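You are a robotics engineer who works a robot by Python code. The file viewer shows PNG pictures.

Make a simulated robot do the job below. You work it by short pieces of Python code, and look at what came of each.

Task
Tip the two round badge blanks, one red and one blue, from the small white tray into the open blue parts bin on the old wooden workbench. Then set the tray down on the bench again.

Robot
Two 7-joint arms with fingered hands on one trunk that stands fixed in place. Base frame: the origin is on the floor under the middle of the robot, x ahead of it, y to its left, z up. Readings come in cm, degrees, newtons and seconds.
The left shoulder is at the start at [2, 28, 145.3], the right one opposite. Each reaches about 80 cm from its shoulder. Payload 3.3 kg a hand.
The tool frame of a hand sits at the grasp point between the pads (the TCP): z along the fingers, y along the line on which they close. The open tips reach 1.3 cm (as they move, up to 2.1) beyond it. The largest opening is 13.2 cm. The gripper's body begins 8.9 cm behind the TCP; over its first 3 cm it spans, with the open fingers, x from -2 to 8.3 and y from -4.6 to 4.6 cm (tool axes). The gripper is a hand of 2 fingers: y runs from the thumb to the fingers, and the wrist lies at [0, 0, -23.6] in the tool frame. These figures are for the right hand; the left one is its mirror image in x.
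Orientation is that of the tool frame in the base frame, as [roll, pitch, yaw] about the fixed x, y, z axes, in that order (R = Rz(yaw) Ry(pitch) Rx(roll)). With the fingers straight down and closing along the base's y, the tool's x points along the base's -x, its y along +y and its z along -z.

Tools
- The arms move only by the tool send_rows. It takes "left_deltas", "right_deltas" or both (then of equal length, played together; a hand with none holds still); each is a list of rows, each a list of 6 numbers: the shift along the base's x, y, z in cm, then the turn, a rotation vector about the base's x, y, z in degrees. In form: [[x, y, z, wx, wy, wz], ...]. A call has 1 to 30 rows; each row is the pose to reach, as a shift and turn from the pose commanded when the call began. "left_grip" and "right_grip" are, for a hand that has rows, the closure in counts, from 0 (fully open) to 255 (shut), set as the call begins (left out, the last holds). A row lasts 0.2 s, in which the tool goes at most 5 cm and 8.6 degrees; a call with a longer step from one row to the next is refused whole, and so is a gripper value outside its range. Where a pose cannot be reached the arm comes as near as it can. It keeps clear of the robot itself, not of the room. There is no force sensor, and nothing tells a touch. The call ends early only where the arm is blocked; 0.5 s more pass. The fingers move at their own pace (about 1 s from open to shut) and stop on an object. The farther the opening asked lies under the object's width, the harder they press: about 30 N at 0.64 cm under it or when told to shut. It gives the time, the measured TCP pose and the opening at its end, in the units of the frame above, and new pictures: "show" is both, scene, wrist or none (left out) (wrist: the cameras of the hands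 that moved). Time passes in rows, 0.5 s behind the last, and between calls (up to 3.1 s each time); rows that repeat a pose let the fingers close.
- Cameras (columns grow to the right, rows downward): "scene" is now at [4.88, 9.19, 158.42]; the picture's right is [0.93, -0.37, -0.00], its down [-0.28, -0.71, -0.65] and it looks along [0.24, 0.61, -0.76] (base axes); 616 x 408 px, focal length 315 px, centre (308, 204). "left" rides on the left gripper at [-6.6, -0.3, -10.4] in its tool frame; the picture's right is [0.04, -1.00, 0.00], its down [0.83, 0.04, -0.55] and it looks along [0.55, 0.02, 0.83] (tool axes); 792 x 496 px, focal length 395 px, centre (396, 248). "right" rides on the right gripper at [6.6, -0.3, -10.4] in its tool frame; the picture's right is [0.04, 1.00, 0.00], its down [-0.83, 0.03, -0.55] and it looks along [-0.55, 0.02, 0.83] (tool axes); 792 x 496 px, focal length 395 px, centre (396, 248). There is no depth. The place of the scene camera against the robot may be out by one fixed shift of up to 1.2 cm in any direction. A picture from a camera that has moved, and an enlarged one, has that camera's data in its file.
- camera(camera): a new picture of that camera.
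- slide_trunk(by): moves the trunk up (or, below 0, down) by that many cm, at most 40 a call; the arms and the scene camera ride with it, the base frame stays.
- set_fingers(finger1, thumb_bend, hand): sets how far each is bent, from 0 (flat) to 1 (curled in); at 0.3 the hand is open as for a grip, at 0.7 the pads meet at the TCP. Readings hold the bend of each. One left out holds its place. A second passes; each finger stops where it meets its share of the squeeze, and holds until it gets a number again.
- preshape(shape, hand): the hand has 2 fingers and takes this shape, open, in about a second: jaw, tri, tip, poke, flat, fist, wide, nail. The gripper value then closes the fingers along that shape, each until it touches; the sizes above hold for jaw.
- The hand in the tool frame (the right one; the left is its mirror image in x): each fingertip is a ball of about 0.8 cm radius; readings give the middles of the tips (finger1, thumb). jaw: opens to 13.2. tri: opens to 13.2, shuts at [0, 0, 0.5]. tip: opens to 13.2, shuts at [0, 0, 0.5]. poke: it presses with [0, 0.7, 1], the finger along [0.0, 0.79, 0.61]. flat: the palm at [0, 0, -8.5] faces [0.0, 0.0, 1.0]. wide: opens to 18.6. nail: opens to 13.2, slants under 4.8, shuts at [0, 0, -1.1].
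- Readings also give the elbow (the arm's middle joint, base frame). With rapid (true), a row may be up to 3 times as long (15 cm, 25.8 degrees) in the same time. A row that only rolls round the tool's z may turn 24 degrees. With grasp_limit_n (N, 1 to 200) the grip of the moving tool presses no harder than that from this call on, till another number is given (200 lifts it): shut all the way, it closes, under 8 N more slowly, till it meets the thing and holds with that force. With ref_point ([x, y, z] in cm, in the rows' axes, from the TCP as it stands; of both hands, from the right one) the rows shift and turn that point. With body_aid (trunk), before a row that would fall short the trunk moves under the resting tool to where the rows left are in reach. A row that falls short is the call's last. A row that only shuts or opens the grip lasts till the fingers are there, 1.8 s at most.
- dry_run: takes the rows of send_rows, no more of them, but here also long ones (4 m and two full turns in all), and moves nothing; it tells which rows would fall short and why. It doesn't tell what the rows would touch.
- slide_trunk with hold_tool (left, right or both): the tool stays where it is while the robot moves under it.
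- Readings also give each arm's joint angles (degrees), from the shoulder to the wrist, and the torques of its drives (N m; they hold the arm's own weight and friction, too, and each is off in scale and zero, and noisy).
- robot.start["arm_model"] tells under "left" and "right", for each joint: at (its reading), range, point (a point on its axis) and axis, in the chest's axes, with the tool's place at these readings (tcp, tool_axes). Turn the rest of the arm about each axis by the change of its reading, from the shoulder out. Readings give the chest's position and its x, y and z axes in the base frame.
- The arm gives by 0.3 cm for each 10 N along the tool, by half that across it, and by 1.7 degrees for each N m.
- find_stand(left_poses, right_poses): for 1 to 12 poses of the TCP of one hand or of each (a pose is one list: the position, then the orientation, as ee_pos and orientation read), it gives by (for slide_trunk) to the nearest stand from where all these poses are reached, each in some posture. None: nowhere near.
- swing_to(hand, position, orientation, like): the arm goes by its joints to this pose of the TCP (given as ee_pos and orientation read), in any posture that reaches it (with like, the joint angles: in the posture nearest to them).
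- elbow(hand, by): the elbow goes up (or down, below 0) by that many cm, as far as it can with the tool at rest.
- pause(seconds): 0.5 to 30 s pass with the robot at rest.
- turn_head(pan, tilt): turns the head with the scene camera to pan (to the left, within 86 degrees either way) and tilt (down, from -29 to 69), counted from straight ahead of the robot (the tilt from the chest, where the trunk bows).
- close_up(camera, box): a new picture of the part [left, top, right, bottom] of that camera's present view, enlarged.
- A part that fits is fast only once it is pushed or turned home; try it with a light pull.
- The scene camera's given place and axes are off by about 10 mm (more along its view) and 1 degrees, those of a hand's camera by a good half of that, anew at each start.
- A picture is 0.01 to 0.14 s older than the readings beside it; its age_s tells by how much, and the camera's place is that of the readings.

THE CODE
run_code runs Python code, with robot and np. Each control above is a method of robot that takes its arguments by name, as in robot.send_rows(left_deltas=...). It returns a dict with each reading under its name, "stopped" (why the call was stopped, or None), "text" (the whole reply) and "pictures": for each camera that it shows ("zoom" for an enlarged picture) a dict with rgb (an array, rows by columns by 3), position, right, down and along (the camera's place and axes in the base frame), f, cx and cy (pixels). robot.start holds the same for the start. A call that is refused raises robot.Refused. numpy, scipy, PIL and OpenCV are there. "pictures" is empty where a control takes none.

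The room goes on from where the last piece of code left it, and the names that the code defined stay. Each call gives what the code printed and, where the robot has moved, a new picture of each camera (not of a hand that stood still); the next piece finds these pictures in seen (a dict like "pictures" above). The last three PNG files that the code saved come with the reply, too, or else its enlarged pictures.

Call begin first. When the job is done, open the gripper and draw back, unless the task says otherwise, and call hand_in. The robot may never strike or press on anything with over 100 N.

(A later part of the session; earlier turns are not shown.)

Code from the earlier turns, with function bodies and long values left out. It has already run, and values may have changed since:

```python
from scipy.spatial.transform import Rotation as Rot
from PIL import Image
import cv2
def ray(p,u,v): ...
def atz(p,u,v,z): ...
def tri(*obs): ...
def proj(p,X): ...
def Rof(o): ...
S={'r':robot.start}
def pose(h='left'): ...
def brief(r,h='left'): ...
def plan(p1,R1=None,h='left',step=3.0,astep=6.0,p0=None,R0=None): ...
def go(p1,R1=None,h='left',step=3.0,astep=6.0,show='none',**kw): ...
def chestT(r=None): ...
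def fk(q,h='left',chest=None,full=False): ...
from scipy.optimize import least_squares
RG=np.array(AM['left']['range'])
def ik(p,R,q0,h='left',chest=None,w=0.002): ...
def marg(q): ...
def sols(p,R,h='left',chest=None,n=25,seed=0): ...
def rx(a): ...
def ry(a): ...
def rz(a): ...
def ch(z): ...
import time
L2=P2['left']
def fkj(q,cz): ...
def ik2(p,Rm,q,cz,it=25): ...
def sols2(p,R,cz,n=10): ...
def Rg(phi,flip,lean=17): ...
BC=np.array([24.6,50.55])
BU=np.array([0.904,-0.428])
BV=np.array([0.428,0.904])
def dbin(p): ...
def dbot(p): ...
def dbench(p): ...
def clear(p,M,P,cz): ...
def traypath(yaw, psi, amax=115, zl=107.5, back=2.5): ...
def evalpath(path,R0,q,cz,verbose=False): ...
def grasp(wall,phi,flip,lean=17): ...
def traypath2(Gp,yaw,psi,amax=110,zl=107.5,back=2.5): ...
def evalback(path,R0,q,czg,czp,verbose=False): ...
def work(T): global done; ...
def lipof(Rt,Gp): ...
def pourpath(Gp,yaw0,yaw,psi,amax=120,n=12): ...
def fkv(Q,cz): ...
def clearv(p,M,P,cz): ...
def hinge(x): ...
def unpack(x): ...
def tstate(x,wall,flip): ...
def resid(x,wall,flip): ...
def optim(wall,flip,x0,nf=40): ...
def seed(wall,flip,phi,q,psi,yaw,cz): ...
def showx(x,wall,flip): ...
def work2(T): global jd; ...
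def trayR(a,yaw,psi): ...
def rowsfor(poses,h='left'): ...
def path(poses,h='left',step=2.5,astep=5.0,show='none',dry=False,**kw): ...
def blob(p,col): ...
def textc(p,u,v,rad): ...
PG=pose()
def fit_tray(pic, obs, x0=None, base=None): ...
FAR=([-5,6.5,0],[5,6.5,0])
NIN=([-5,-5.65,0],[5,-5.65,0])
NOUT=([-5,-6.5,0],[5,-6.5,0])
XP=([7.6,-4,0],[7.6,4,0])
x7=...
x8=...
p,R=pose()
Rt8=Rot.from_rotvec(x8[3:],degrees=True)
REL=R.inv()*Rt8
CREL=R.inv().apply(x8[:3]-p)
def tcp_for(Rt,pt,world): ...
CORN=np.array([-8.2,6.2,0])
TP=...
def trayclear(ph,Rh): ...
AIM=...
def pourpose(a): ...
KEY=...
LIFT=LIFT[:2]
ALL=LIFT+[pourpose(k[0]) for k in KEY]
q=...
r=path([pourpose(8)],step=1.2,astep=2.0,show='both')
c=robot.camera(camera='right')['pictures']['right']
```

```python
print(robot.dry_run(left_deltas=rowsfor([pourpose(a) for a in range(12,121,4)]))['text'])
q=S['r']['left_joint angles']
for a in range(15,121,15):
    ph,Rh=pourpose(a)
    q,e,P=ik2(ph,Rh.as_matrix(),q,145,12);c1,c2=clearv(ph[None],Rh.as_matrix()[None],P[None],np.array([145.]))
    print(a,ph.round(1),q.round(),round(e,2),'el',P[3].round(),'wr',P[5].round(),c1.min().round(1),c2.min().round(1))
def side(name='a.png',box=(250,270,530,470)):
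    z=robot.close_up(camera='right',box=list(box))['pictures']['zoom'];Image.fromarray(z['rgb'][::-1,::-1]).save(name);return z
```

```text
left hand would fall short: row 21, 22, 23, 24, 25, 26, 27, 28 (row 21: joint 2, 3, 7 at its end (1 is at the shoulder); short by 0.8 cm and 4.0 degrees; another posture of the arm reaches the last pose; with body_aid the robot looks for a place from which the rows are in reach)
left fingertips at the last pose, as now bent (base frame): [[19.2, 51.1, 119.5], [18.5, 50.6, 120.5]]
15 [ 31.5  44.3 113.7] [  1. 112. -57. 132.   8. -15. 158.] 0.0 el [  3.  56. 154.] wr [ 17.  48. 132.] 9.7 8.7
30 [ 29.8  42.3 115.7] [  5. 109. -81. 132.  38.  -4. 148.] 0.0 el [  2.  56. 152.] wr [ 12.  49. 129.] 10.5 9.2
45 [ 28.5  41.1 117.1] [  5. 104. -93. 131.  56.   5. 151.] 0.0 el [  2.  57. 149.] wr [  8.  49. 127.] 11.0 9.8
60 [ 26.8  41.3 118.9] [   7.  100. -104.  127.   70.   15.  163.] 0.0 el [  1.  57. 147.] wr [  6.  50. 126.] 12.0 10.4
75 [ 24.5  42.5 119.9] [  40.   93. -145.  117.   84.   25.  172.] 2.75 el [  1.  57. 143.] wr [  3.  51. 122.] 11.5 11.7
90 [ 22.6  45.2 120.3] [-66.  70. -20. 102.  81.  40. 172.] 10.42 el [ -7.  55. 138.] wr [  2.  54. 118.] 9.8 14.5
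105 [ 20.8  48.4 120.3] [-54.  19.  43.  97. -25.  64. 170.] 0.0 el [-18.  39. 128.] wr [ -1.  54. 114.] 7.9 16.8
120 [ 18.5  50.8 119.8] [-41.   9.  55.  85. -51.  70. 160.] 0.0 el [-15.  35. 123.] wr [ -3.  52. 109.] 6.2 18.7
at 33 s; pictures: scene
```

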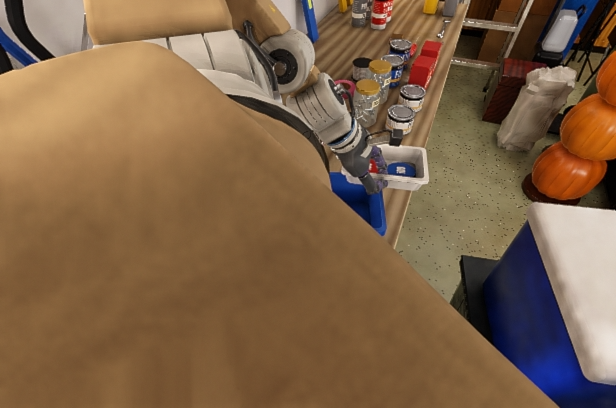

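```python
r=robot.elbow(hand='left',by=-18);S['r']=r;brief(r)
print(robot.dry_run(left_deltas=rowsfor([pourpose(a) for a in range(12,121,4)]))['text'])
```

```text
stopped None t 35.9
  ee_pos [32.24, 45.23, 112.34]
  orientation [159.6, 29.7, 138.4]
  finger_gap 0.07
  joint angles [130.0, 112.7, -138.6, 132.3, -54.5, -27.0, 155.2]
  elbow [-3.73, 55.61, 137.78]
  joint torques [2.38, -6.3, 6.07, 1.93, 1.18, -0.12, 0.06]
  chest [0.22, 0.5, 145.25]
left hand would fall short: row 21, 22, 23, 24, 25, 26, 27, 28 (row 21: joint 2, 3, 7 at its end (1 is at the shoulder); short by 0.8 cm and 4.0 degrees; another posture of the arm reaches the last pose; with body_aid the robot looks for a place from which the rows are in reach)
left fingertips at the last pose, as now bent (base frame): [[19.2, 51.2, 119.5], [18.5, 50.6, 120.5]]
at 36 s; pictures: scene
```

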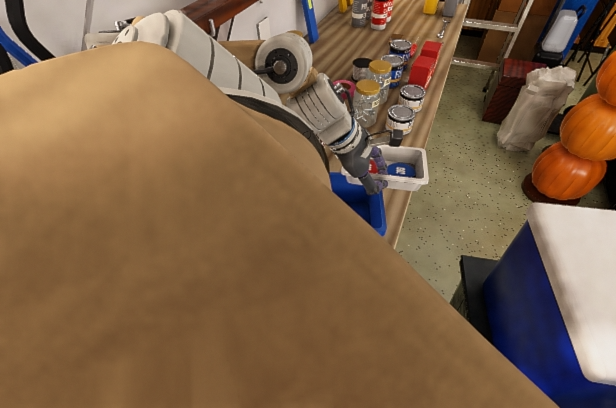

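```python
T2=np.array([10,25,40,55,70,85,100,112,122.]);N2=len(T2);RELm=REL.as_matrix()
def ts2(x):
    Q=x[:-1].reshape(N2,7);cz=np.full(N2,x[-1]);p,M,P=fkv(Q,cz);T=M@RELm
    g=-T[:,2,:];tilt=np.degrees(np.arccos(np.clip(-g[:,2],-1,1)));h=g[:,:2]/(np.linalg.norm(g[:,:2],axis=1)[:,None]+1e-9)
    l=np.c_[8.45*np.tanh(3*h[:,0]),6.5*np.tanh(2*h[:,1]),np.zeros(N2)]
    lip=p+M@CREL+np.einsum('nij,nj->ni',T,l)
    return Q,cz,p,M,P,T,tilt,h,lip
def res2(x,qs):
    Q,cz,p,M,P,T,tilt,h,lip=ts2(x);dist=np.linalg.norm(lip[:,:2]-BC,axis=1)
    r=[tilt-T2,2*hinge(dist-np.array([13,10,6,4,2.5,2,2,2,2])),2*hinge(np.array([111,110,109,108,107,106.5,106.5,106.5,106.5])-lip[:,2]),hinge(lip[:,2]-np.array([115,114,113,111,109,108,108,108,108])),20*hinge(-h[3:,1]-0.3),10*np.diff(h[3:],axis=0).ravel(),3*np.diff(h[:4],axis=0).ravel()]
    mg=np.minimum(Q-RG[:,0],RG[:,1]-Q);r+=[0.2*hinge(22-mg).ravel(),0.05*np.diff(np.vstack([qs,Q]),axis=0).ravel()]
    c1,c2=clearv(p,M,P,cz);r+=[2*hinge(3.5-c1).ravel(),hinge(4-c2).ravel()]
    return np.concatenate(r)
def show2(x):
    Q,cz,p,M,P,T,tilt,h,lip=ts2(x);c1,c2=clearv(p,M,P,cz);print('cz',x[-1])
    for k in range(N2):
        ax=np.cross([0,0,1],[h[k,0],h[k,1],0]);Y=Rot.from_matrix(T[k])*Rot.from_rotvec(ax*tilt[k],degrees=True).inv()
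        print(Q[k].round(),round(marg(Q[k])),'tilt',round(tilt[k]),'psi',round(np.degrees(np.arctan2(h[k,1],h[k,0]))),'yaw',round(Y.as_rotvec(degrees=True)[2]),'lip',lip[k].round(),'z',M[k][:,2],'el',P[k,3].round(),c1[k].min().round(),c2[k].min().round())
qs=np.array(S['r']['left_joint angles']);O2=[];t0=time.time()
for psi,yaw in [(135,-15),(170,-30),(180,-60),(90,0),(90,-30),(0,-150),(0,-100),(45,-80),(135,-60)]:
  for cz in (143,130):
    q=qs;Q=[]
    for a in T2:
        Rt=trayR(a,-34+(yaw+34)*a/122,psi);d=np.radians(psi)
        ph,Rh=tcp_for(Rt,[8.45*np.tanh(3*np.cos(d)),6.5*np.tanh(2*np.sin(d)),0],[26,52,108]);q,e,P=ik2(ph,Rh.as_matrix(),q,cz,6);Q.append(q)
    lo=np.r_[np.tile(RG[:,0],N2),118];hi=np.r_[np.tile(RG[:,1],N2),147]
    s=least_squares(res2,np.clip(np.r_[np.ravel(Q),cz],lo+.1,hi-.1),bounds=(lo,hi),args=(qs,),max_nfev=30,x_scale=10);O2.append((s.cost,s.x))
O2.sort(key=lambda a:a[0]);print([round(a[0]) for a in O2],time.time()-t0)
for a in O2[:3]: show2(a[1])
```

```text
[18, 19, 20, 21, 23, 35, 56, 57, 57, 57, 58, 59, 61, 186, 226, 716, 902, 932] 43.93764328956604
cz 135.96349117691148
[ 124.  113. -121.  124.  -51.   -6.  138.] 20 tilt 10 psi 178 yaw -48 lip [ 35.  58. 111.] z [ 0.7  -0.19 -0.69] el [ -5.  56. 130.] 7.0 13.0
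[ 113.  123. -115.  122.  -44.   20.  127.] 22 tilt 25 psi 171 yaw -61 lip [ 34.  54. 110.] z [ 0.68 -0.5  -0.53] el [-10.  54. 130.] 7.0 12.0
[ 104.  127. -112.  117.  -44.   45.  125.] 20 tilt 40 psi 163 yaw -69 lip [ 31.  50. 109.] z [ 0.57 -0.73 -0.37] el [-12.  53. 131.] 9.0 10.0
[ 103.  126. -112.  108.  -48.   61.  130.] 21 tilt 55 psi 155 yaw -67 lip [ 29.  50. 108.] z [ 0.53 -0.82 -0.23] el [-12.  53. 132.] 7.0 11.0
[ 109.  126. -120.   98.  -52.   74.  131.] 21 tilt 70 psi 153 yaw -64 lip [ 27.  49. 107.] z [ 0.55 -0.83 -0.03] el [-12.  53. 130.] 4.0 12.0
[ 117.  130. -126.   91.  -58.   82.  132.] 17 tilt 85 psi 152 yaw -59 lip [ 25.  48. 106.] z [ 0.62 -0.77  0.17] el [-12.  52. 127.] 3.0 13.0
[ 125.  134. -129.   83.  -63.   89.  137.] 13 tilt 100 psi 150 yaw -53 lip [ 24.  48. 107.] z [ 0.67 -0.65  0.36] el [-12.  50. 124.] 3.0 15.0
[ 131.  136. -131.   77.  -65.   93.  145.] 11 tilt 112 psi 148 yaw -49 lip [ 24.  48. 108.] z [ 0.69 -0.54  0.48] el [-11.  50. 122.] 3.0 16.0
[ 137.  138. -133.   71.  -66.   96.  152.] 9 tilt 122 psi 146 yaw -44 lip [ 25.  49. 108.] z [ 0.7  -0.44  0.56] el [-10.  49. 120.] 3.0 18.0
cz 139.62713108287912
[ 121.  117. -125.  125.  -46.   -8.  134.] 19 tilt 10 psi 167 yaw -46 lip [ 34.  59. 111.] z [ 0.69 -0.18 -0.7 ] el [ -7.  55. 133.] 7.0 12.0
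[ 110.  124. -118.  123.  -41.   15.  131.] 21 tilt 25 psi 158 yaw -54 lip [ 33.  56. 110.] z [ 0.68 -0.45 -0.58] el [-11.  54. 134.] 8.0 13.0
[ 102.  126. -114.  122.  -40.   35.  136.] 21 tilt 40 psi 149 yaw -59 lip [ 31.  51. 109.] z [ 0.6  -0.66 -0.46] el [-12.  53. 136.] 10.0 10.0
[ 102.  125. -114.  113.  -41.   50.  145.] 22 tilt 55 psi 142 yaw -55 lip [ 29.  50. 108.] z [ 0.57 -0.75 -0.34] el [-12.  53. 136.] 10.0 12.0
[ 107.  126. -119.  102.  -44.   64.  148.] 21 tilt 70 psi 140 yaw -52 lip [ 27.  50. 107.] z [ 0.59 -0.79 -0.16] el [-12.  53. 134.] 6.0 13.0
[ 116.  128. -123.   93.  -53.   74.  150.] 19 tilt 85 psi 139 yaw -48 lip [ 25.  49. 108.] z [ 0.63 -0.78  0.03] el [-12.  52. 131.] 3.0 14.0
[ 127.  135. -129.   83.  -62.   80.  148.] 12 tilt 100 psi 140 yaw -40 lip [ 25.  48. 107.] z [ 0.73 -0.64  0.24] el [-12.  50. 127.] 3.0 16.0
[ 132.  137. -131.   75.  -65.   87.  151.] 10 tilt 112 psi 139 yaw -36 lip [ 24.  48. 108.] z [ 0.75 -0.53  0.39] el [-11.  49. 125.] 3.0 18.0
[ 134.  138. -134.   68.  -67.   94.  153.] 9 tilt 122 psi 137 yaw -30 lip [ 23.  49. 108.] z [ 0.78 -0.41  0.48] el [-11.  49. 124.] 3.0 19.0
cz 137.43562901754984
[ 121.  113. -123.  123.  -45.  -10.  138.] 21 tilt 10 psi 177 yaw -45 lip [ 35.  58. 111.] z [ 0.71 -0.16 -0.69] el [ -5.  56. 132.] 7.0 13.0
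[ 107.  122. -118.  123.  -34.   15.  129.] 21 tilt 25 psi 171 yaw -55 lip [ 34.  55. 110.] z [ 0.73 -0.43 -0.53] el [-10.  54. 132.] 7.0 13.0
[  95.  127. -116.  121.  -27.   39.  131.] 20 tilt 40 psi 162 yaw -62 lip [ 31.  51. 109.] z [ 0.65 -0.66 -0.38] el [-13.  53. 135.] 9.0 10.0
[  94.  126. -115.  112.  -29.   57.  140.] 21 tilt 55 psi 152 yaw -61 lip [ 29.  50. 108.] z [ 0.58 -0.77 -0.25] el [-13.  53. 135.] 8.0 11.0
[ 102.  126. -122.  101.  -33.   72.  144.] 21 tilt 70 psi 149 yaw -60 lip [ 27.  49. 107.] z [ 0.58 -0.81 -0.06] el [-12.  53. 133.] 4.0 12.0
[ 114.  130. -127.   93.  -45.   80.  145.] 17 tilt 85 psi 147 yaw -55 lip [ 25.  48. 107.] z [ 0.63 -0.77  0.12] el [-13.  52. 129.] 3.0 13.0
[ 126.  135. -129.   83.  -61.   85.  144.] 12 tilt 100 psi 146 yaw -48 lip [ 25.  48. 107.] z [ 0.69 -0.65  0.31] el [-12.  50. 125.] 3.0 15.0
[ 131.  137. -131.   77.  -64.   91.  148.] 10 tilt 112 psi 145 yaw -44 lip [ 25.  48. 108.] z [ 0.72 -0.54  0.44] el [-11.  49. 123.] 3.0 17.0
[ 136.  138. -133.   70.  -66.   95.  152.] 9 tilt 122 psi 142 yaw -39 lip [ 24.  49. 108.] z [ 0.73 -0.43  0.53] el [-11.  49. 122.] 3.0 19.0
at 36 s; pictures: none, as the robot has not moved
```

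```python
AIM=np.array([24.9,47.8])
KEY=[(8,-34,100,[32,60,112]),(14,-43,150,[31.5,59.5,111.5]),(26,-53,158,[31,56.5,110.5]),(40,-58,155,[30,53,109]),(55,-58,150,[28,50.5,108]),(70,-56,148,[26.3,48.8,107]),(85,-52,146,[25.1,47.9,106.5]),(100,-46,144,[*AIM,106.5]),(112,-41,143,[*AIM,107]),(122,-36,141,[*AIM,107.8])]
for cz in (145,137):
  q=S['r']['left_joint angles']
  for k in KEY:
    ph,Rh=pourpose(k[0])
    q,e,P=ik2(ph,Rh.as_matrix(),q,cz,15);c1,c2=clearv(ph[None],Rh.as_matrix()[None],P[None],np.array([float(cz)]))
    print(k[0],ph.round(1),q.round(),round(e,2),'el',P[3].round(),'wr',P[5].round(),c1.min().round(1),c2.min().round(1),[float(a) for a in trayclear(ph,Rh)])
print(robot.dry_run(left_deltas=rowsfor([pourpose(a) for a in range(12,121,4)]))['text'])
```

```text
8 [ 32.3  45.3 112.3] [ 116.  107. -133.  131.  -45.  -26.  155.] 0.0 el [ -3.  56. 140.] wr [ 19.  46. 132.] 8.6 7.8 [4.1, 12.0, 108.6]
14 [ 29.5  45.  113.2] [ 112.  125. -128.  129.  -38.   -8.  132.] 0.0 el [-11.  53. 138.] wr [ 14.  50. 130.] 8.9 10.4 [3.7, 12.4, 108.3]
26 [ 26.4  43.1 114.5] [ 107.  130. -127.  122.  -34.   17.  122.] 0.0 el [-14.  52. 139.] wr [ 10.  54. 128.] 9.3 11.4 [3.4, 15.3, 107.8]
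40 [ 24.1  41.5 116. ] [ 105.  129. -129.  114.  -34.   37.  122.] 0.0 el [-13.  52. 139.] wr [  9.  56. 126.] 9.9 11.2 [4.4, 18.7, 107.1]
55 [ 22.2  41.4 118. ] [ 106.  127. -131.  106.  -36.   53.  128.] 0.0 el [-13.  52. 139.] wr [  8.  59. 124.] 9.5 12.9 [4.7, 21.2, 107.1]
70 [ 20.9  42.6 119.2] [ 113.  128. -137.   95.  -42.   68.  129.] 0.0 el [-12.  52. 137.] wr [  6.  61. 121.] 6.4 14.6 [3.5, 23.0, 106.6]
85 [ 20.1  44.8 120. ] [ 123.  127. -145.   82.  -54.   81.  126.] 0.0 el [-10.  52. 134.] wr [  5.  63. 117.] 4.5 16.1 [3.2, 24.1, 106.1]
100 [ 20.1  48.  120.4] [ 128.  131. -147.   74.  -35.   92.  150.] 3.44 el [-10.  51. 132.] wr [  4.  65. 115.] 3.6 18.4 [4.1, 22.1, 106.1]
112 [ 19.8  50.6 120.5] [ 135.  137. -147.   68.  -25.   97.  169.] 4.05 el [-11.  49. 129.] wr [  3.  65. 112.] 4.0 20.2 [5.0, 19.4, 106.6]
122 [ 19.5  52.7 120.6] [ 141.  140. -147.   61.  -31.  101.  172.] 3.49 el [-10.  48. 127.] wr [  2.  64. 110.] 4.5 21.6 [5.3, 16.8, 107.4]
8 [ 32.3  45.3 112.3] [ 120.  106. -111.  138.  -70.  -15.  172.] 0.36 el [ -2.  57. 133.] wr [ 19.  46. 132.] 8.6 7.7 [4.1, 12.0, 108.6]
14 [ 29.5  45.  113.2] [ 118.  126. -106.  137.  -61.   -2.  148.] 0.0 el [-10.  53. 130.] wr [ 14.  50. 130.] 8.9 10.1 [3.7, 12.4, 108.3]
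26 [ 26.4  43.1 114.5] [ 113.  134. -105.  130.  -55.   20.  134.] 0.0 el [-14.  51. 129.] wr [ 10.  54. 128.] 9.3 9.6 [3.4, 15.3, 107.8]
40 [ 24.1  41.5 116. ] [ 108.  135. -108.  123.  -51.   38.  133.] 0.0 el [-15.  51. 130.] wr [  9.  56. 126.] 9.9 9.7 [4.4, 18.7, 107.1]
55 [ 22.2  41.4 118. ] [ 106.  134. -110.  115.  -49.   53.  138.] 0.0 el [-15.  51. 131.] wr [  8.  59. 124.] 9.5 9.3 [4.7, 21.2, 107.1]
70 [ 20.9  42.6 119.2] [ 108.  134. -116.  107.  -47.   66.  142.] 0.0 el [-15.  51. 130.] wr [  6.  61. 121.] 6.4 10.0 [3.5, 23.0, 106.6]
85 [ 20.1  44.8 120. ] [ 114.  135. -122.   98.  -48.   76.  148.] 0.0 el [-15.  50. 128.] wr [  5.  63. 117.] 4.5 11.7 [3.2, 24.1, 106.1]
100 [ 20.1  48.  120.4] [ 124.  138. -126.   88.  -56.   83.  152.] 0.0 el [-13.  49. 125.] wr [  4.  63. 114.] 3.6 14.3 [4.1, 22.1, 106.1]
112 [ 19.8  50.6 120.5] [ 132.  140. -128.   79.  -67.   87.  149.] 0.0 el [-12.  48. 122.] wr [  2.  63. 110.] 4.0 16.2 [5.0, 19.4, 106.6]
122 [ 19.5  52.7 120.6] [ 137.  142. -128.   73.  -73.   89.  151.] 0.0 el [-11.  48. 120.] wr [  2.  63. 108.] 4.5 17.7 [5.3, 16.8, 107.4]
left hand would fall short: row 22, 23, 24, 25, 26, 27, 28 (row 22: joint 3 at its end (1 is at the shoulder); short by 0.9 cm and 4.0 degrees; another posture of the arm reaches the last pose; with body_aid the robot looks for a place from which the rows are in reach)
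left fingertips at the last pose, as now bent (base frame): [[20.3, 52.4, 120.4], [19.4, 52.1, 121.3]]
at 36 s; pictures: scene
```

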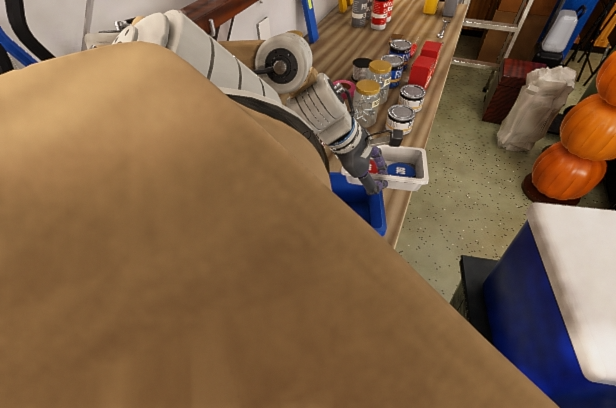

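```python
r=path([pourpose(14),pourpose(20)],step=1.0,astep=2.5)
r=robot.slide_trunk(by=-6,hold_tool='left');S['r']=r;brief(r)
print(robot.dry_run(left_deltas=rowsfor([pourpose(a) for a in range(24,123,4)]))['text'])
side()
```

```text
stopped None t 38.4
  ee_pos [27.9, 44.1, 114.11]
  orientation [157.6, 46.2, 124.2]
  finger_gap 0.07
  joint angles [122.2, 134.9, -124.9, 126.7, -51.6, 2.8, 124.9]
  elbow [-13.3, 49.93, 133.6]
  joint torques [-1.36, -4.93, 5.65, 2.81, 1.23, 0.42, 0.02]
  chest [0.26, 0.39, 145.02]
stopped None t 39.9
  ee_pos [27.87, 44.07, 114.08]
  orientation [157.7, 46.1, 124.2]
  finger_gap 0.07
  joint angles [118.9, 132.5, -110.0, 133.4, -58.2, 6.8, 137.3]
  elbow [-12.97, 51.11, 130.13]
  joint torques [-0.41, -3.63, 5.44, 1.3, 1.58, 0.22, -0.03]
  chest [0.28, 0.42, 139.31]
every row is in reach
left fingertips at the last pose, as now bent (base frame): [[20.5, 52.2, 120.3], [19.5, 52.0, 121.1]]
at 40 s; pictures: scene, right, left, a.png
```

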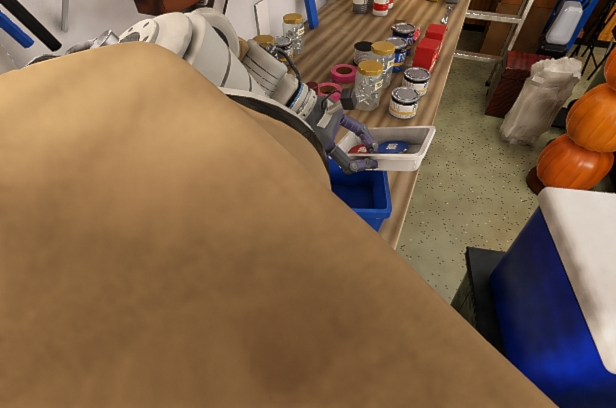

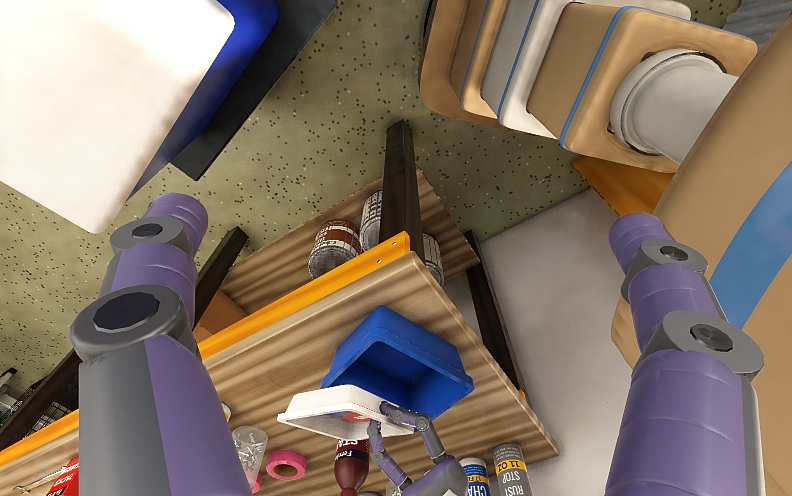

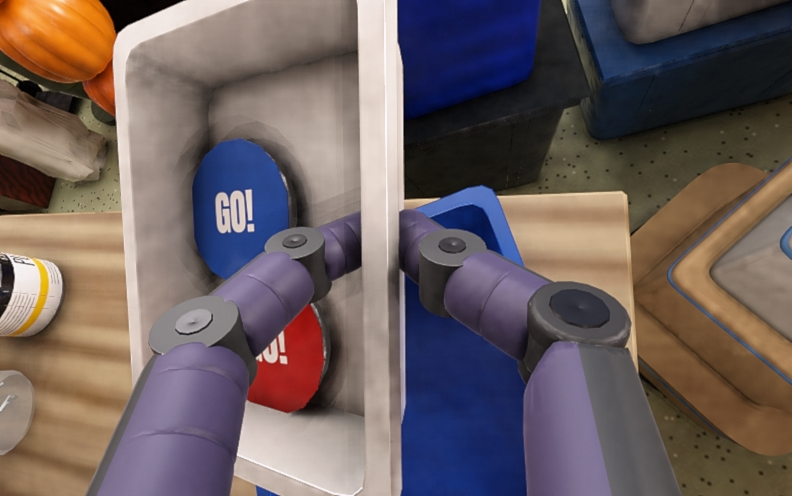

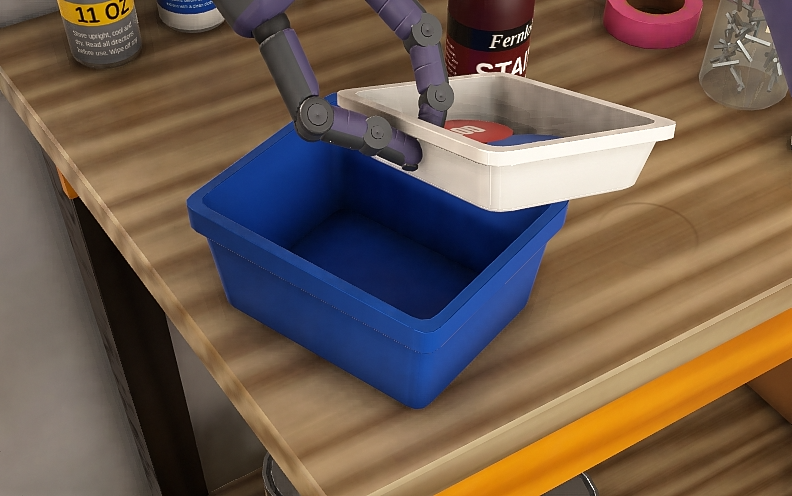

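```python
r=path([pourpose(a) for a in (26,33,40,48,58)],step=1.0,astep=2.5,show='both')
z=side(box=(250,290,530,490))
p,R=pose();C=p+R.apply(CREL)+(R*REL).apply(CORN);print('corner',C,proj(z,C))
```

```text
stopped None t 44.5
  ee_pos [22.05, 41.52, 118.43]
  orientation [-141.1, 72.8, 169.6]
  finger_gap 0.03
  joint angles [117.9, 136.3, -113.7, 112.0, -62.0, 51.6, 132.0]
  elbow [-14.63, 50.18, 129.3]
  joint torques [-1.72, -4.37, 5.61, 2.05, 0.9, 0.85, -0.04]
  chest [0.24, 0.38, 139.26]
corner [ 27.68  50.12 107.91] [356.82 280.57]
at 45 s; pictures: scene, left, a.png
```

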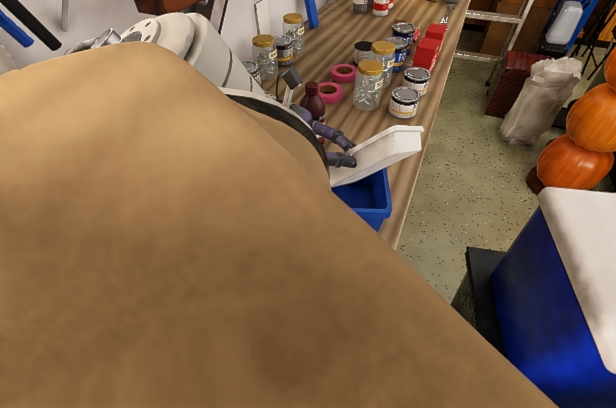

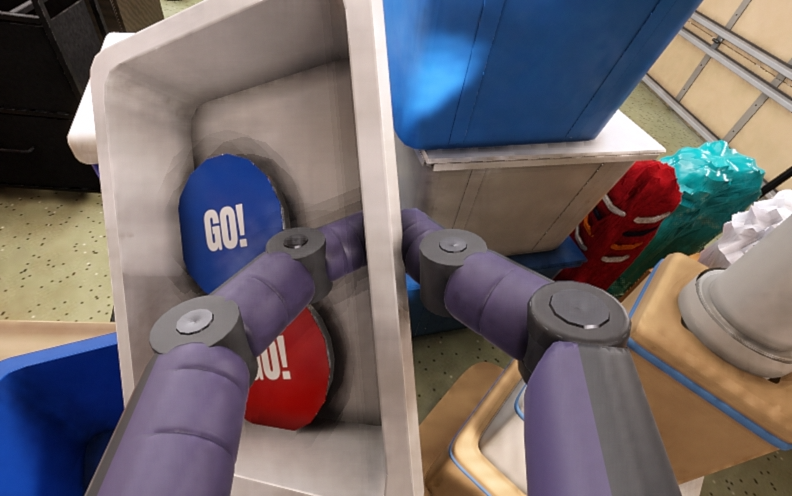

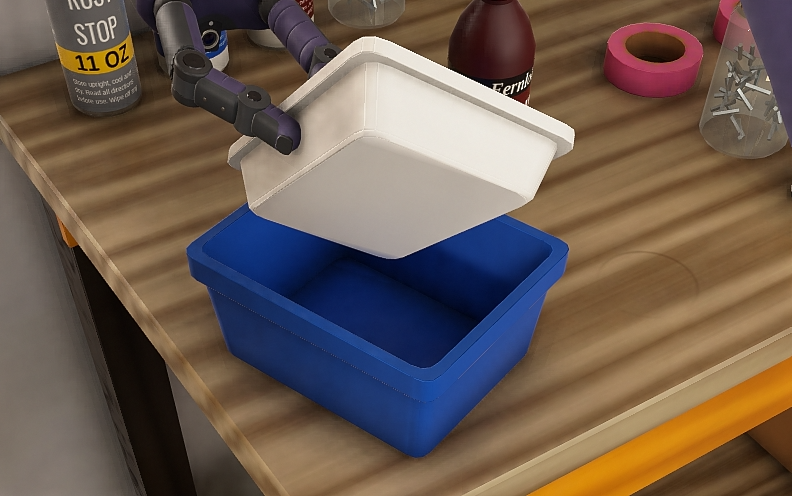

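```python
L9=r['pictures']['left']
x0=np.r_[p+R.apply(CREL),(R*REL).as_rotvec(degrees=True)]
x9,f9=fit_tray(L9,[('l',FAR,(92,90)),('l',FAR,(122,380)),('l',NIN,(345,20)),('l',NIN,(386,470)),('l',NOUT,(373,20)),('l',NOUT,(411,470)),('l',XP,(130,59)),('l',XP,(240,13))],x0);print(x0,x9,f9)
Rt9=Rot.from_rotvec(x9[3:],degrees=True)
print('change in tray frame',((R*REL).inv()*Rt9).as_rotvec(degrees=True))
g=Rt9.inv().apply([0,0,-1]);print('tilt',np.degrees(np.arccos(-g[2])),'psi',np.degrees(np.arctan2(g[1],g[0])),'corner',x9[:3]+Rt9.apply(CORN))
im=np.ascontiguousarray(z['rgb'].copy())
for X in x9[:3]+Rt9.apply(TP): cv2.circle(im,tuple(int(a) for a in proj(z,X)),2,(255,0,0),-1)
for X in [[30.4,38.8,104.5],[11.7,47.65,104.5],[18.8,62.3,104.5],[37.4,53.55,104.5],[*BC,104.5]]: cv2.circle(im,tuple(int(a) for a in proj(z,X)),3,(0,255,0),-1)
Image.fromarray(im[::-1,::-1]).save('a.png')
```

```text
[ 26.73  44.67 116.57 -51.81 -30.95 -52.02] [ 26.94  44.85 116.2  -49.88 -28.57 -46.1 ] [ 0.08 -0.09 -0.57  0.61  0.52 -0.56 -0.01  0.01]
change in tray frame [2.94 0.82 5.83]
tilt 55.78168082236969 psi 144.9134868744983 corner [ 26.82  50.64 107.7 ]
at 45 s; pictures: a.png
```

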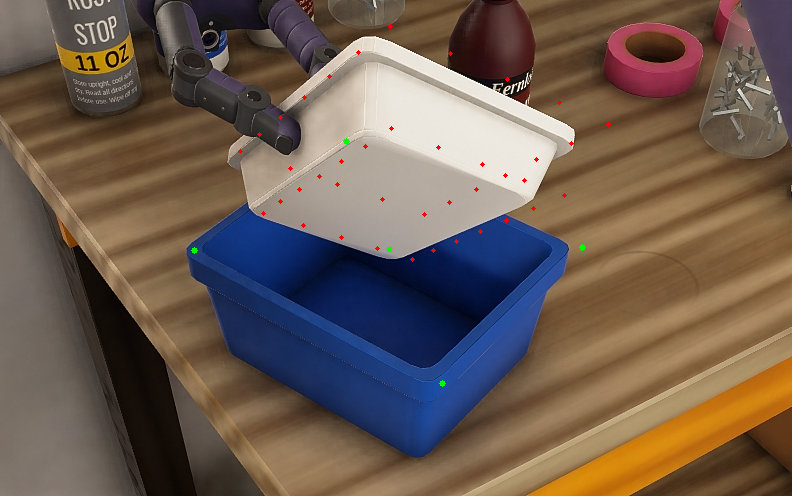

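```python
REL0,CREL0=REL,CREL
REL=R.inv()*Rt9;CREL=R.inv().apply(x9[:3]-p)
KEY=[(8,-34,100,[32,60,112]),(14,-40,150,[31.5,59.5,111.5]),(26,-49,156,[31,56.5,110.5]),(40,-53,151,[29.5,53,109]),(56,-52,145,[26.9,50.6,107.8]),(70,-51,143,[25.8,48.8,107]),(85,-48,142,[25.1,47.9,106.5]),(100,-42,141,[*AIM,106.3]),(112,-37,140,[*AIM,106.8]),(122,-32,138,[*AIM,107.6])]
q=S['r']['left_joint angles']
for k in KEY[4:]:
    ph,Rh=pourpose(k[0])
    q,e,P=ik2(ph,Rh.as_matrix(),q,139.3,15);c1,c2=clearv(ph[None],Rh.as_matrix()[None],P[None],np.array([139.3]))
    print(k[0],ph.round(1),q.round(),round(e,2),'el',P[3].round(),'wr',P[5].round(),c1.min().round(1),c2.min().round(1),[float(a) for a in trayclear(ph,Rh)])
d=robot.dry_run(left_deltas=rowsfor([pourpose(a) for a in range(60,123,3)]))['text'];print(d)
r=path([pourpose(a) for a in (62,70,80)],step=0.8,astep=2.0,show='both')
z=side(box=(250,290,530,490))
```

```text
56 [ 21.8  41.7 118.6] [ 113.  133. -115.  109.  -57.   55.  131.] 0.0 el [-14.  51. 131.] wr [  8.  60. 124.] 8.5 10.5 [4.5, 21.1, 106.9]
70 [ 21.   42.8 119.7] [ 114.  131. -122.  100.  -56.   68.  133.] 0.0 el [-13.  52. 131.] wr [  7.  62. 121.] 5.6 11.2 [3.4, 23.0, 106.6]
85 [ 20.5  45.2 120.4] [ 119.  129. -131.   89.  -56.   81.  136.] 0.0 el [-12.  52. 130.] wr [  6.  63. 117.] 3.7 13.2 [3.2, 24.1, 106.1]
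100 [ 20.2  48.4 120.4] [ 127.  132. -139.   79.  -55.   91.  142.] 0.0 el [-11.  51. 127.] wr [  4.  64. 112.] 3.5 15.7 [4.0, 22.0, 105.9]
112 [ 19.8  51.  120.4] [ 134.  137. -141.   73.  -54.   96.  150.] 0.0 el [-11.  49. 124.] wr [  3.  63. 109.] 4.0 17.6 [4.9, 19.2, 106.4]
122 [ 19.4  53.1 120.4] [ 139.  140. -141.   67.  -58.   99.  154.] 0.0 el [-10.  48. 122.] wr [  2.  62. 107.] 4.8 19.0 [5.2, 16.6, 107.2]
every row is in reach
left fingertips at the last pose, as now bent (base frame): [[20.2, 52.7, 120.0], [19.3, 52.4, 120.9]]
stopped None t 48.0
  ee_pos [20.58, 44.5, 120.08]
  orientation [-78.4, 63.1, -132.0]
  finger_gap 0.03
  joint angles [120.1, 130.5, -125.7, 92.5, -64.0, 75.2, 130.2]
  elbow [-12.08, 51.69, 128.97]
  joint torques [-1.37, -5.5, 5.48, 1.76, 0.44, 1.1, -0.03]
  chest [0.25, 0.41, 139.26]
at 48 s; pictures: scene, left, a.png
```

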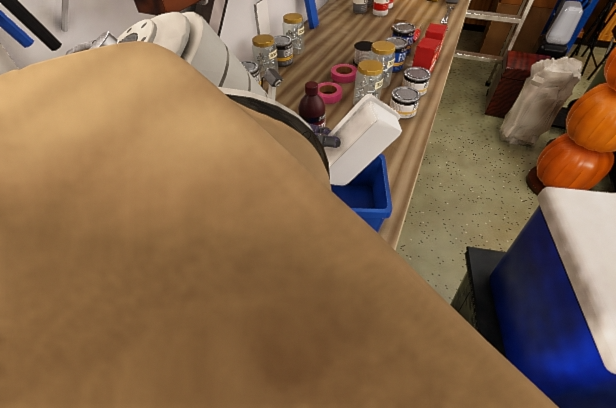

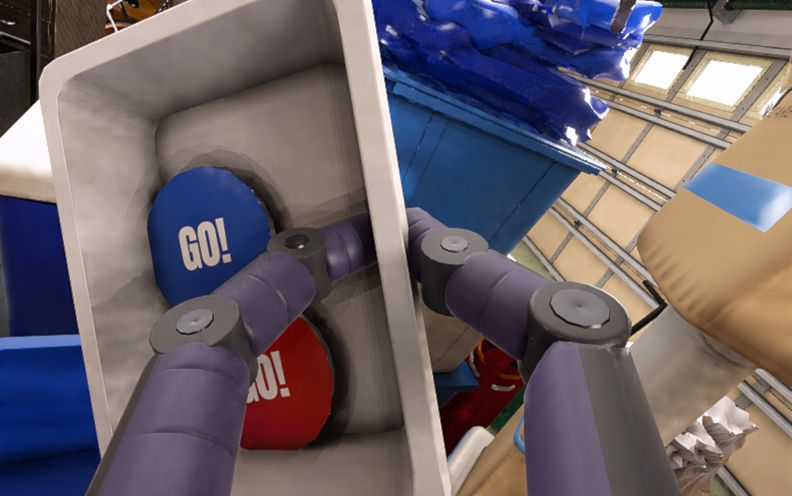

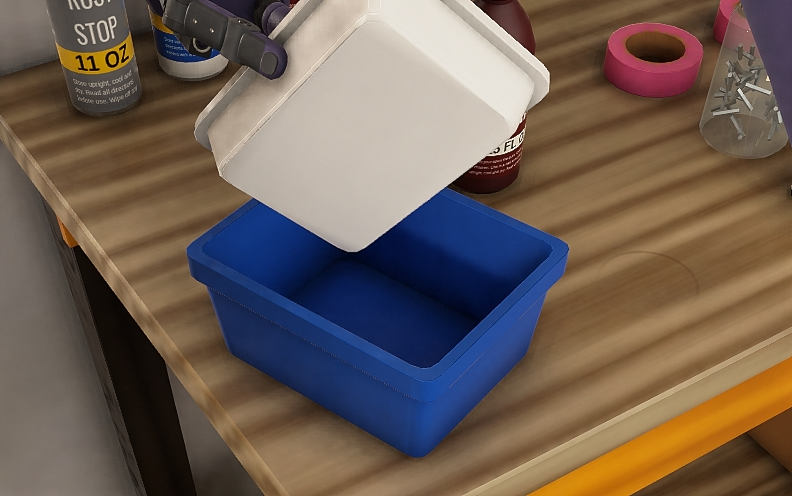

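```python
L10=r['pictures']['left'];p,R=pose()
x0=np.r_[p+R.apply(CREL),(R*REL).as_rotvec(degrees=True)]
x10,f10=fit_tray(L10,[('l',FAR,(40,100)),('l',FAR,(94,420)),('l',NIN,(338,20)),('l',NIN,(411,470)),('l',NOUT,(366,20)),('l',NOUT,(436,470)),('l',XP,(90,68)),('l',XP,(240,12))],x0);print(x0,x10,f10)
Rt=Rot.from_rotvec(x10[3:],degrees=True)
print('change in tray frame',((R*REL).inv()*Rt).as_rotvec(degrees=True))
g=Rt.inv().apply([0,0,-1]);print('tilt',np.degrees(np.arccos(-g[2])),'psi',np.degrees(np.arctan2(g[1],g[0])),'corner',x10[:3]+Rt.apply(CORN),'normal',Rt.apply([0,0,1]))
print('discs',x10[:3]+Rt.apply([-4.1,2.3,-2.7]),x10[:3]+Rt.apply([1.7,2.3,-2.7]))
im=np.ascontiguousarray(z['rgb'].copy())
for X in x10[:3]+Rt.apply(TP): cv2.circle(im,tuple(int(a) for a in proj(z,X)),2,(255,0,0),-1)
for X in [[30.4,38.8,104.5],[11.7,47.65,104.5],[18.8,62.3,104.5],[37.4,53.55,104.5],[*BC,104.5]]: cv2.circle(im,tuple(int(a) for a in proj(z,X)),3,(0,255,0),-1)
Image.fromarray(im[::-1,::-1]).save('a.png')
```

```text
[ 25.47  46.57 116.64 -72.44 -38.17 -41.  ] [ 24.92  47.27 116.51 -65.97 -38.33 -33.55] [-0.08 -0.11  0.35  1.5  -0.11 -1.55 -0.44  0.38]
change in tray frame [ 8.57 -0.82  4.24]
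tilt 74.9787349438167 psi 139.86898483025058 corner [ 23.91  49.78 106.6 ] normal [-0.18  0.95  0.26]
discs [ 24.31  45.72 111.35] [ 28.2   45.27 115.64]
at 48 s; pictures: a.png
```

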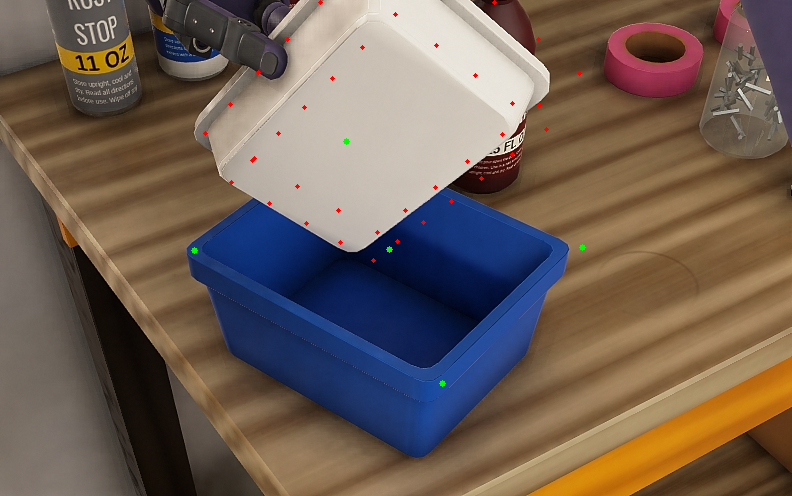

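```python
REL9,CREL9=REL,CREL
REL=R.inv()*Rt;CREL=R.inv().apply(x10[:3]-p)
AIM=np.array([24.2,47.4])
KEY9=KEY
KEY=[(75,-39.5,140,[23.9,49.7,106.6]),(83,-38.5,139,[24.2,47.8,106.4]),(95,-35,138,[*AIM,106.2]),(105,-31,137,[*AIM,106.4]),(118,-26,135,[*AIM,107.2])]
q=S['r']['left_joint angles']
for k in KEY:
    ph,Rh=pourpose(k[0])
    q,e,P=ik2(ph,Rh.as_matrix(),q,139.3,15);c1,c2=clearv(ph[None],Rh.as_matrix()[None],P[None],np.array([139.3]))
    print(k[0],ph.round(1),q.round(),round(e,2),'el',P[3].round(),'wr',P[5].round(),c1.min().round(1),c2.min().round(1),[float(a) for a in trayclear(ph,Rh)])
d=robot.dry_run(left_deltas=rowsfor([pourpose(a) for a in range(76,119,2)]))['text'];print(d)
assert 'every row' in d
r=path([pourpose(a) for a in (79,83,89,95,104)],step=0.7,astep=1.5,show='both')
z=side(box=(250,290,530,490))
```

```text
75 [ 20.5  44.4 120.1] [ 118.  129. -128.   91.  -60.   77.  131.] 0.0 el [-12.  52. 130.] wr [  6.  63. 118.] 4.0 12.6 [3.6, 22.4, 106.2]
83 [ 20.7  44.4 120.5] [ 123.  130. -133.   89.  -59.   82.  134.] 0.0 el [-11.  52. 129.] wr [  6.  63. 116.] 4.5 12.7 [2.9, 23.9, 106.0]
95 [ 20.5  46.9 120.6] [ 128.  131. -141.   81.  -53.   92.  141.] 0.0 el [-10.  51. 127.] wr [  5.  63. 112.] 4.2 14.6 [3.4, 22.4, 105.8]
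105 [ 20.   49.1 120.6] [ 133.  136. -144.   76.  -45.   97.  154.] 0.0 el [-11.  49. 124.] wr [  5.  63. 109.] 4.4 16.3 [4.2, 20.2, 106.0]
118 [ 19.4  52.1 120.5] [ 140.  140. -145.   68.  -47.  102.  162.] 0.0 el [-10.  48. 122.] wr [  4.  62. 105.] 4.5 18.4 [4.4, 17.2, 106.8]
every row is in reach
left fingertips at the last pose, as now bent (base frame): [[20.2, 51.9, 120.3], [19.2, 51.6, 121.2]]
stopped None t 52.8
  ee_pos [20.02, 48.84, 120.47]
  orientation [-51.2, 38.6, -104.8]
  finger_gap 0.08
  joint angles [133.5, 132.3, -144.6, 74.9, -62.0, 97.6, 136.3]
  elbow [-9.86, 50.74, 124.86]
  joint torques [-1.05, -6.92, 4.92, 2.05, 0.13, 0.94, 0.04]
  chest [0.25, 0.4, 139.26]
at 53 s; pictures: scene, left, a.png
```

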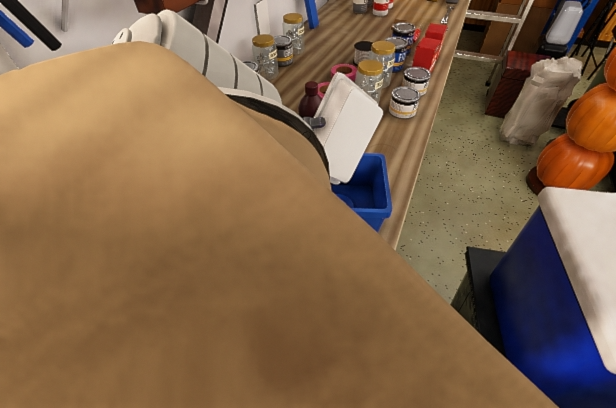

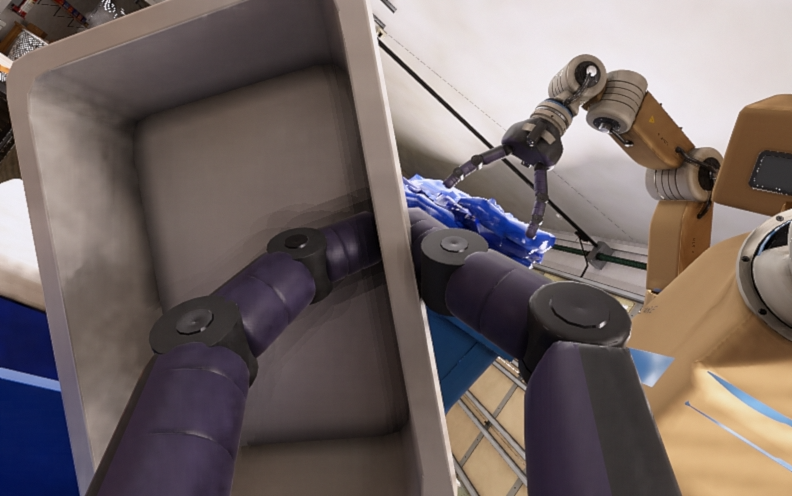

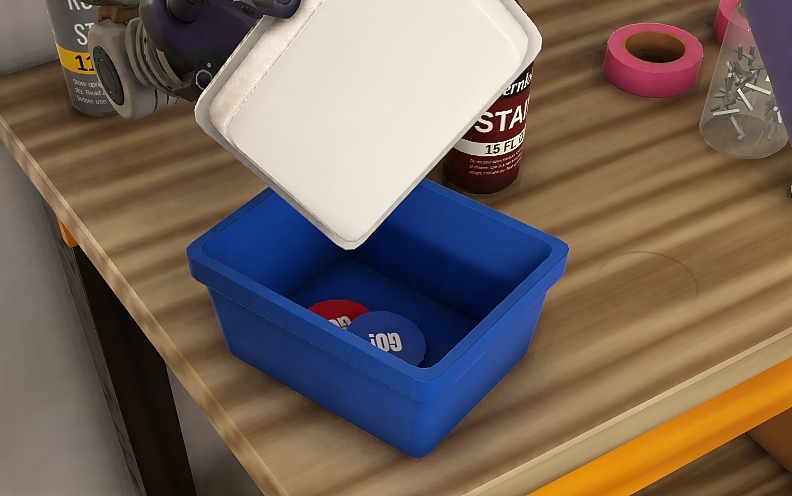

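```python
up=lambda pr,dz:(pr[0]+[0,0,dz],pr[1])
BACK=[up(pourpose(95),0.8),up(pourpose(83),1.5),up(pourpose(75),2)]
REL10,CREL10,KEY10=REL,CREL,KEY
REL,CREL,KEY=REL9,CREL9,KEY9
BACK+=[up(pourpose(a),2) for a in (70,56,40,26)]
path(BACK,step=1.5,astep=3.5,dry=True)
r=path(BACK,step=1.5,astep=3.5,show='both')
z=side(box=(250,290,530,490))
```

```text
every row is in reach
left fingertips at the last pose, as now bent (base frame): [[27.6, 43.1, 116.9], [26.7, 42.2, 116.7]]
stopped None t 58.9
  ee_pos [26.86, 42.9, 117.12]
  orientation [159.7, 54.1, 118.4]
  finger_gap 0.03
  joint angles [117.3, 132.4, -105.4, 128.1, -59.2, 23.0, 133.8]
  elbow [-13.29, 51.41, 130.56]
  joint torques [-0.68, -3.55, 5.59, 1.57, 1.48, 0.34, 0.03]
  chest [0.27, 0.38, 139.3]
at 59 s; pictures: scene, left, a.png
```

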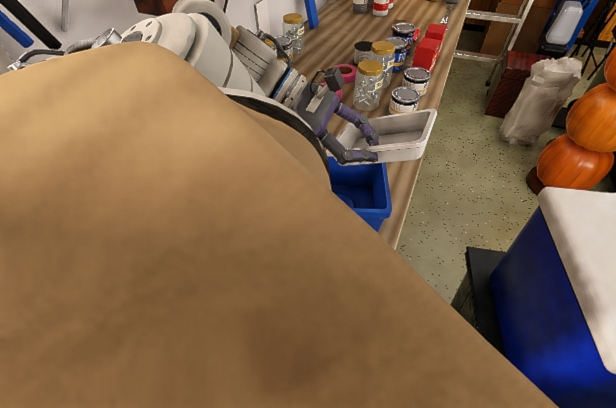

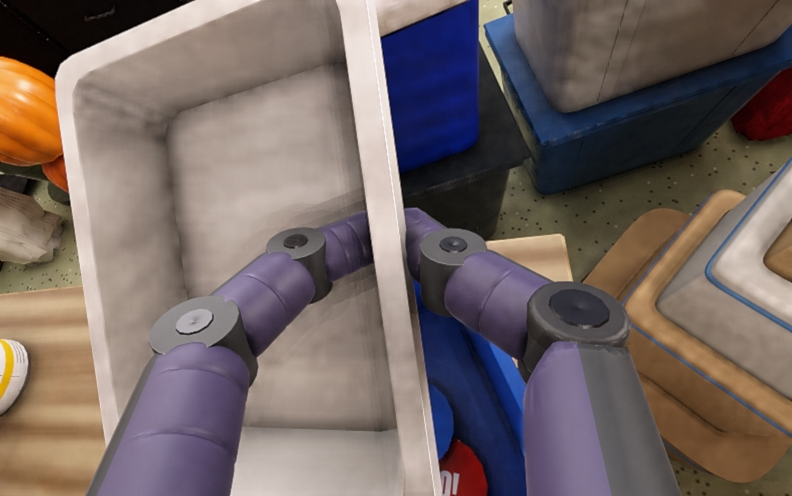

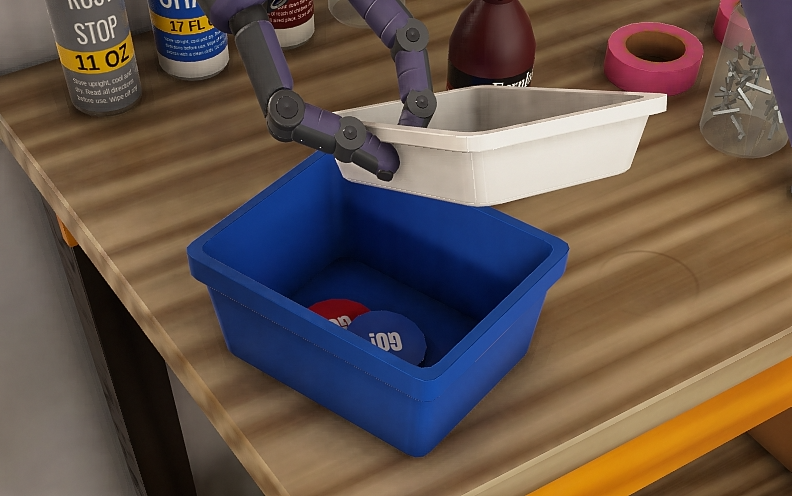

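```python
L11=r['pictures']['left'];p,R=pose()
x0=np.r_[p+R.apply(CREL),(R*REL).as_rotvec(degrees=True)]
x11,f11=fit_tray(L11,[('l',FAR,(56,90)),('l',FAR,(103,420)),('l',NIN,(339,20)),('l',NIN,(406,470)),('l',NOUT,(367,20)),('l',NOUT,(432,470)),('l',XP,(100,66)),('l',XP,(230,13))],x0);print(x0,x11,f11)
Rt=Rot.from_rotvec(x11[3:],degrees=True)
REL=R.inv()*Rt;CREL=R.inv().apply(x11[:3]-p)
print('vs. grasp',(PG[1].inv()*Rot.from_rotvec(x7[3:],degrees=True)).inv().__mul__(REL).as_rotvec(degrees=True),CREL)
DEST=np.array([43.4,65.6,99.6])
RET=[tcp_for(rz(-35),[0,0,0],[36,52,114]),tcp_for(rz(-20),[0,0,0],[43,60,112.5]),tcp_for(rz(-6),[0,0,0],[43.6,64.5,107]),tcp_for(rz(0),[0,0,0],DEST+[0,0,3]),tcp_for(rz(0),[0,0,0],DEST)]
q=S['r']['left_joint angles']
for ph,Rh in RET:
    q,e,P=ik2(ph,Rh.as_matrix(),q,139.3,25);c1,c2=clearv(ph[None],Rh.as_matrix()[None],P[None],np.array([139.3]))
    print(ph.round(1),q.round(),round(e,2),'el',P[3].round(),'wr',P[5].round(),c1.round(1),c2.min().round(1),[float(a) for a in trayclear(ph,Rh)])
print('at grasp',clearv(PG[0][None],PG[1].as_matrix()[None],P[None],np.array([139.3]))[0])
path(RET,step=2,astep=4,dry=True)
```

```text
[ 31.56  47.12 117.09 -20.25 -17.85 -48.48] [ 31.25  47.12 117.3  -15.02 -19.12 -43.48] [-0.03 -0.09  0.02  1.02  0.11 -1.04 -0.26  0.23]
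vs. grasp [0.17 2.2  8.58] [0.81 6.   0.71]
[ 32.2  47.3 113.2] [ 110.  110. -106.  127.  -60.   -4.  149.] 0.0 el [ -4.  56. 136.] wr [ 19.  51. 132.] [[ 9.5 12.6 18.  20.3 18.1 18.1 18.3 18.7]] 12.3 [5.6, 10.7, 110.4]
[ 40.6  54.5 111.7] [ 106.   94. -112.  106.  -49.   -8.  157.] 0.0 el [  3.  57. 139.] wr [ 27.  55. 131.] [[ 8.  11.1 14.3 16.4 16.7 19.4 17.9 16.5]] 19.2 [4.7, 7.8, 108.9]
[ 42.6  58.5 106.2] [  90.   87. -111.   96.  -35.  -14.  167.] 0.0 el [  7.  57. 138.] wr [ 29.  56. 125.] [[ 4.   5.9 11.  13.  11.8 19.5 16.4 13.9]] 21.2 [4.2, 5.2, 103.4]
[ 43.   59.6 101.8] [ 50.  81. -76.  90. -31. -19. 168.] 0.0 el [  8.  56. 136.] wr [ 30.  55. 121.] [[ 1.8  2.1  6.6 11.4  8.1 17.5 14.5 12.2]] 22.1 [3.9, 4.3, 99.0]
[43.  59.6 98.8] [ 33.  77. -59.  86. -28. -19. 163.] 0.0 el [  8.  56. 133.] wr [ 30.  55. 118.] [[ 1.4 -0.3  3.6  8.4  5.7 16.  13.2 11.3]] 23.0 [3.9, 4.3, 96.0]
at grasp [[ 0.39 -1.14  3.69  8.71  5.82 15.99 13.16 11.3 ]]
every row is in reach
left fingertips at the last pose, as now bent (base frame): [[43.3, 60.2, 98.6], [43.2, 59.0, 98.2]]
at 59 s; pictures: scene
```

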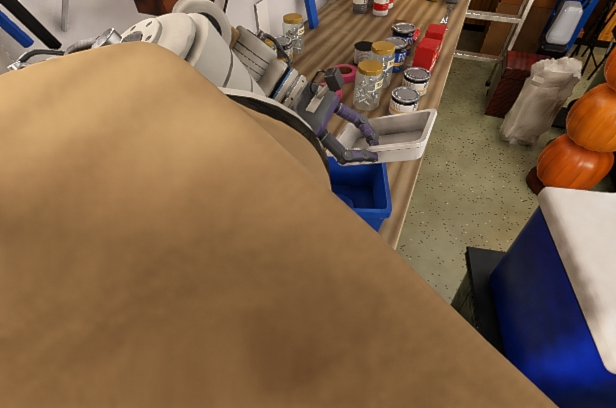

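```python
print('can base edge',[atz(L2,*a,96).round(1) for a in [(308,152),(335,128),(341,105)]],'jar',[atz(L2,*a,96).round(1) for a in [(274,195),(262,222)]])
DEST=np.array([44.2,66.1,99.6])
RET=[tcp_for(rz(-35),[0,0,0],[36,52,114]),tcp_for(rz(-20),[0,0,0],[43,60,112.5]),tcp_for(rz(-8),[0,0,0],[44.2,64.8,107]),tcp_for(rz(-2),[0,0,0],DEST+[0,0,3])]
ph,Rh=tcp_for(rz(-2),[0,0,0],DEST);print(clearv(ph[None],Rh.as_matrix()[None],P[None],np.array([139.3]))[0])
path(RET,step=1.5,astep=3,dry=True)
r=path(RET,step=1.5,astep=3,show='both')
z=side(box=(200,290,480,490))
```

```text
can base edge [array([55.1, 77.3, 96. ]), array([57.3, 74.1, 96. ]), array([59.7, 73.3, 96. ])] jar [array([50.8, 81.6, 96. ]), array([47.9, 83.1, 96. ])]
[[ 2.22  0.34  3.79  8.42  6.1  15.99 13.16 11.3 ]]
every row is in reach
left fingertips at the last pose, as now bent (base frame): [[43.9, 60.7, 101.6], [43.7, 59.5, 101.2]]
stopped None t 64.4
  ee_pos [43.61, 60.06, 101.63]
  orientation [160.4, 30.1, 161.2]
  finger_gap 0.04
  joint angles [90.6, 80.1, -122.7, 89.5, -25.3, -14.7, 171.7]
  elbow [9.31, 56.15, 137.84]
  joint torques [8.47, 0.93, 6.08, -0.03, 1.0, -0.34, -0.02]
  chest [0.5, 0.37, 139.1]
at 64 s; pictures: scene, left, a.png
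```

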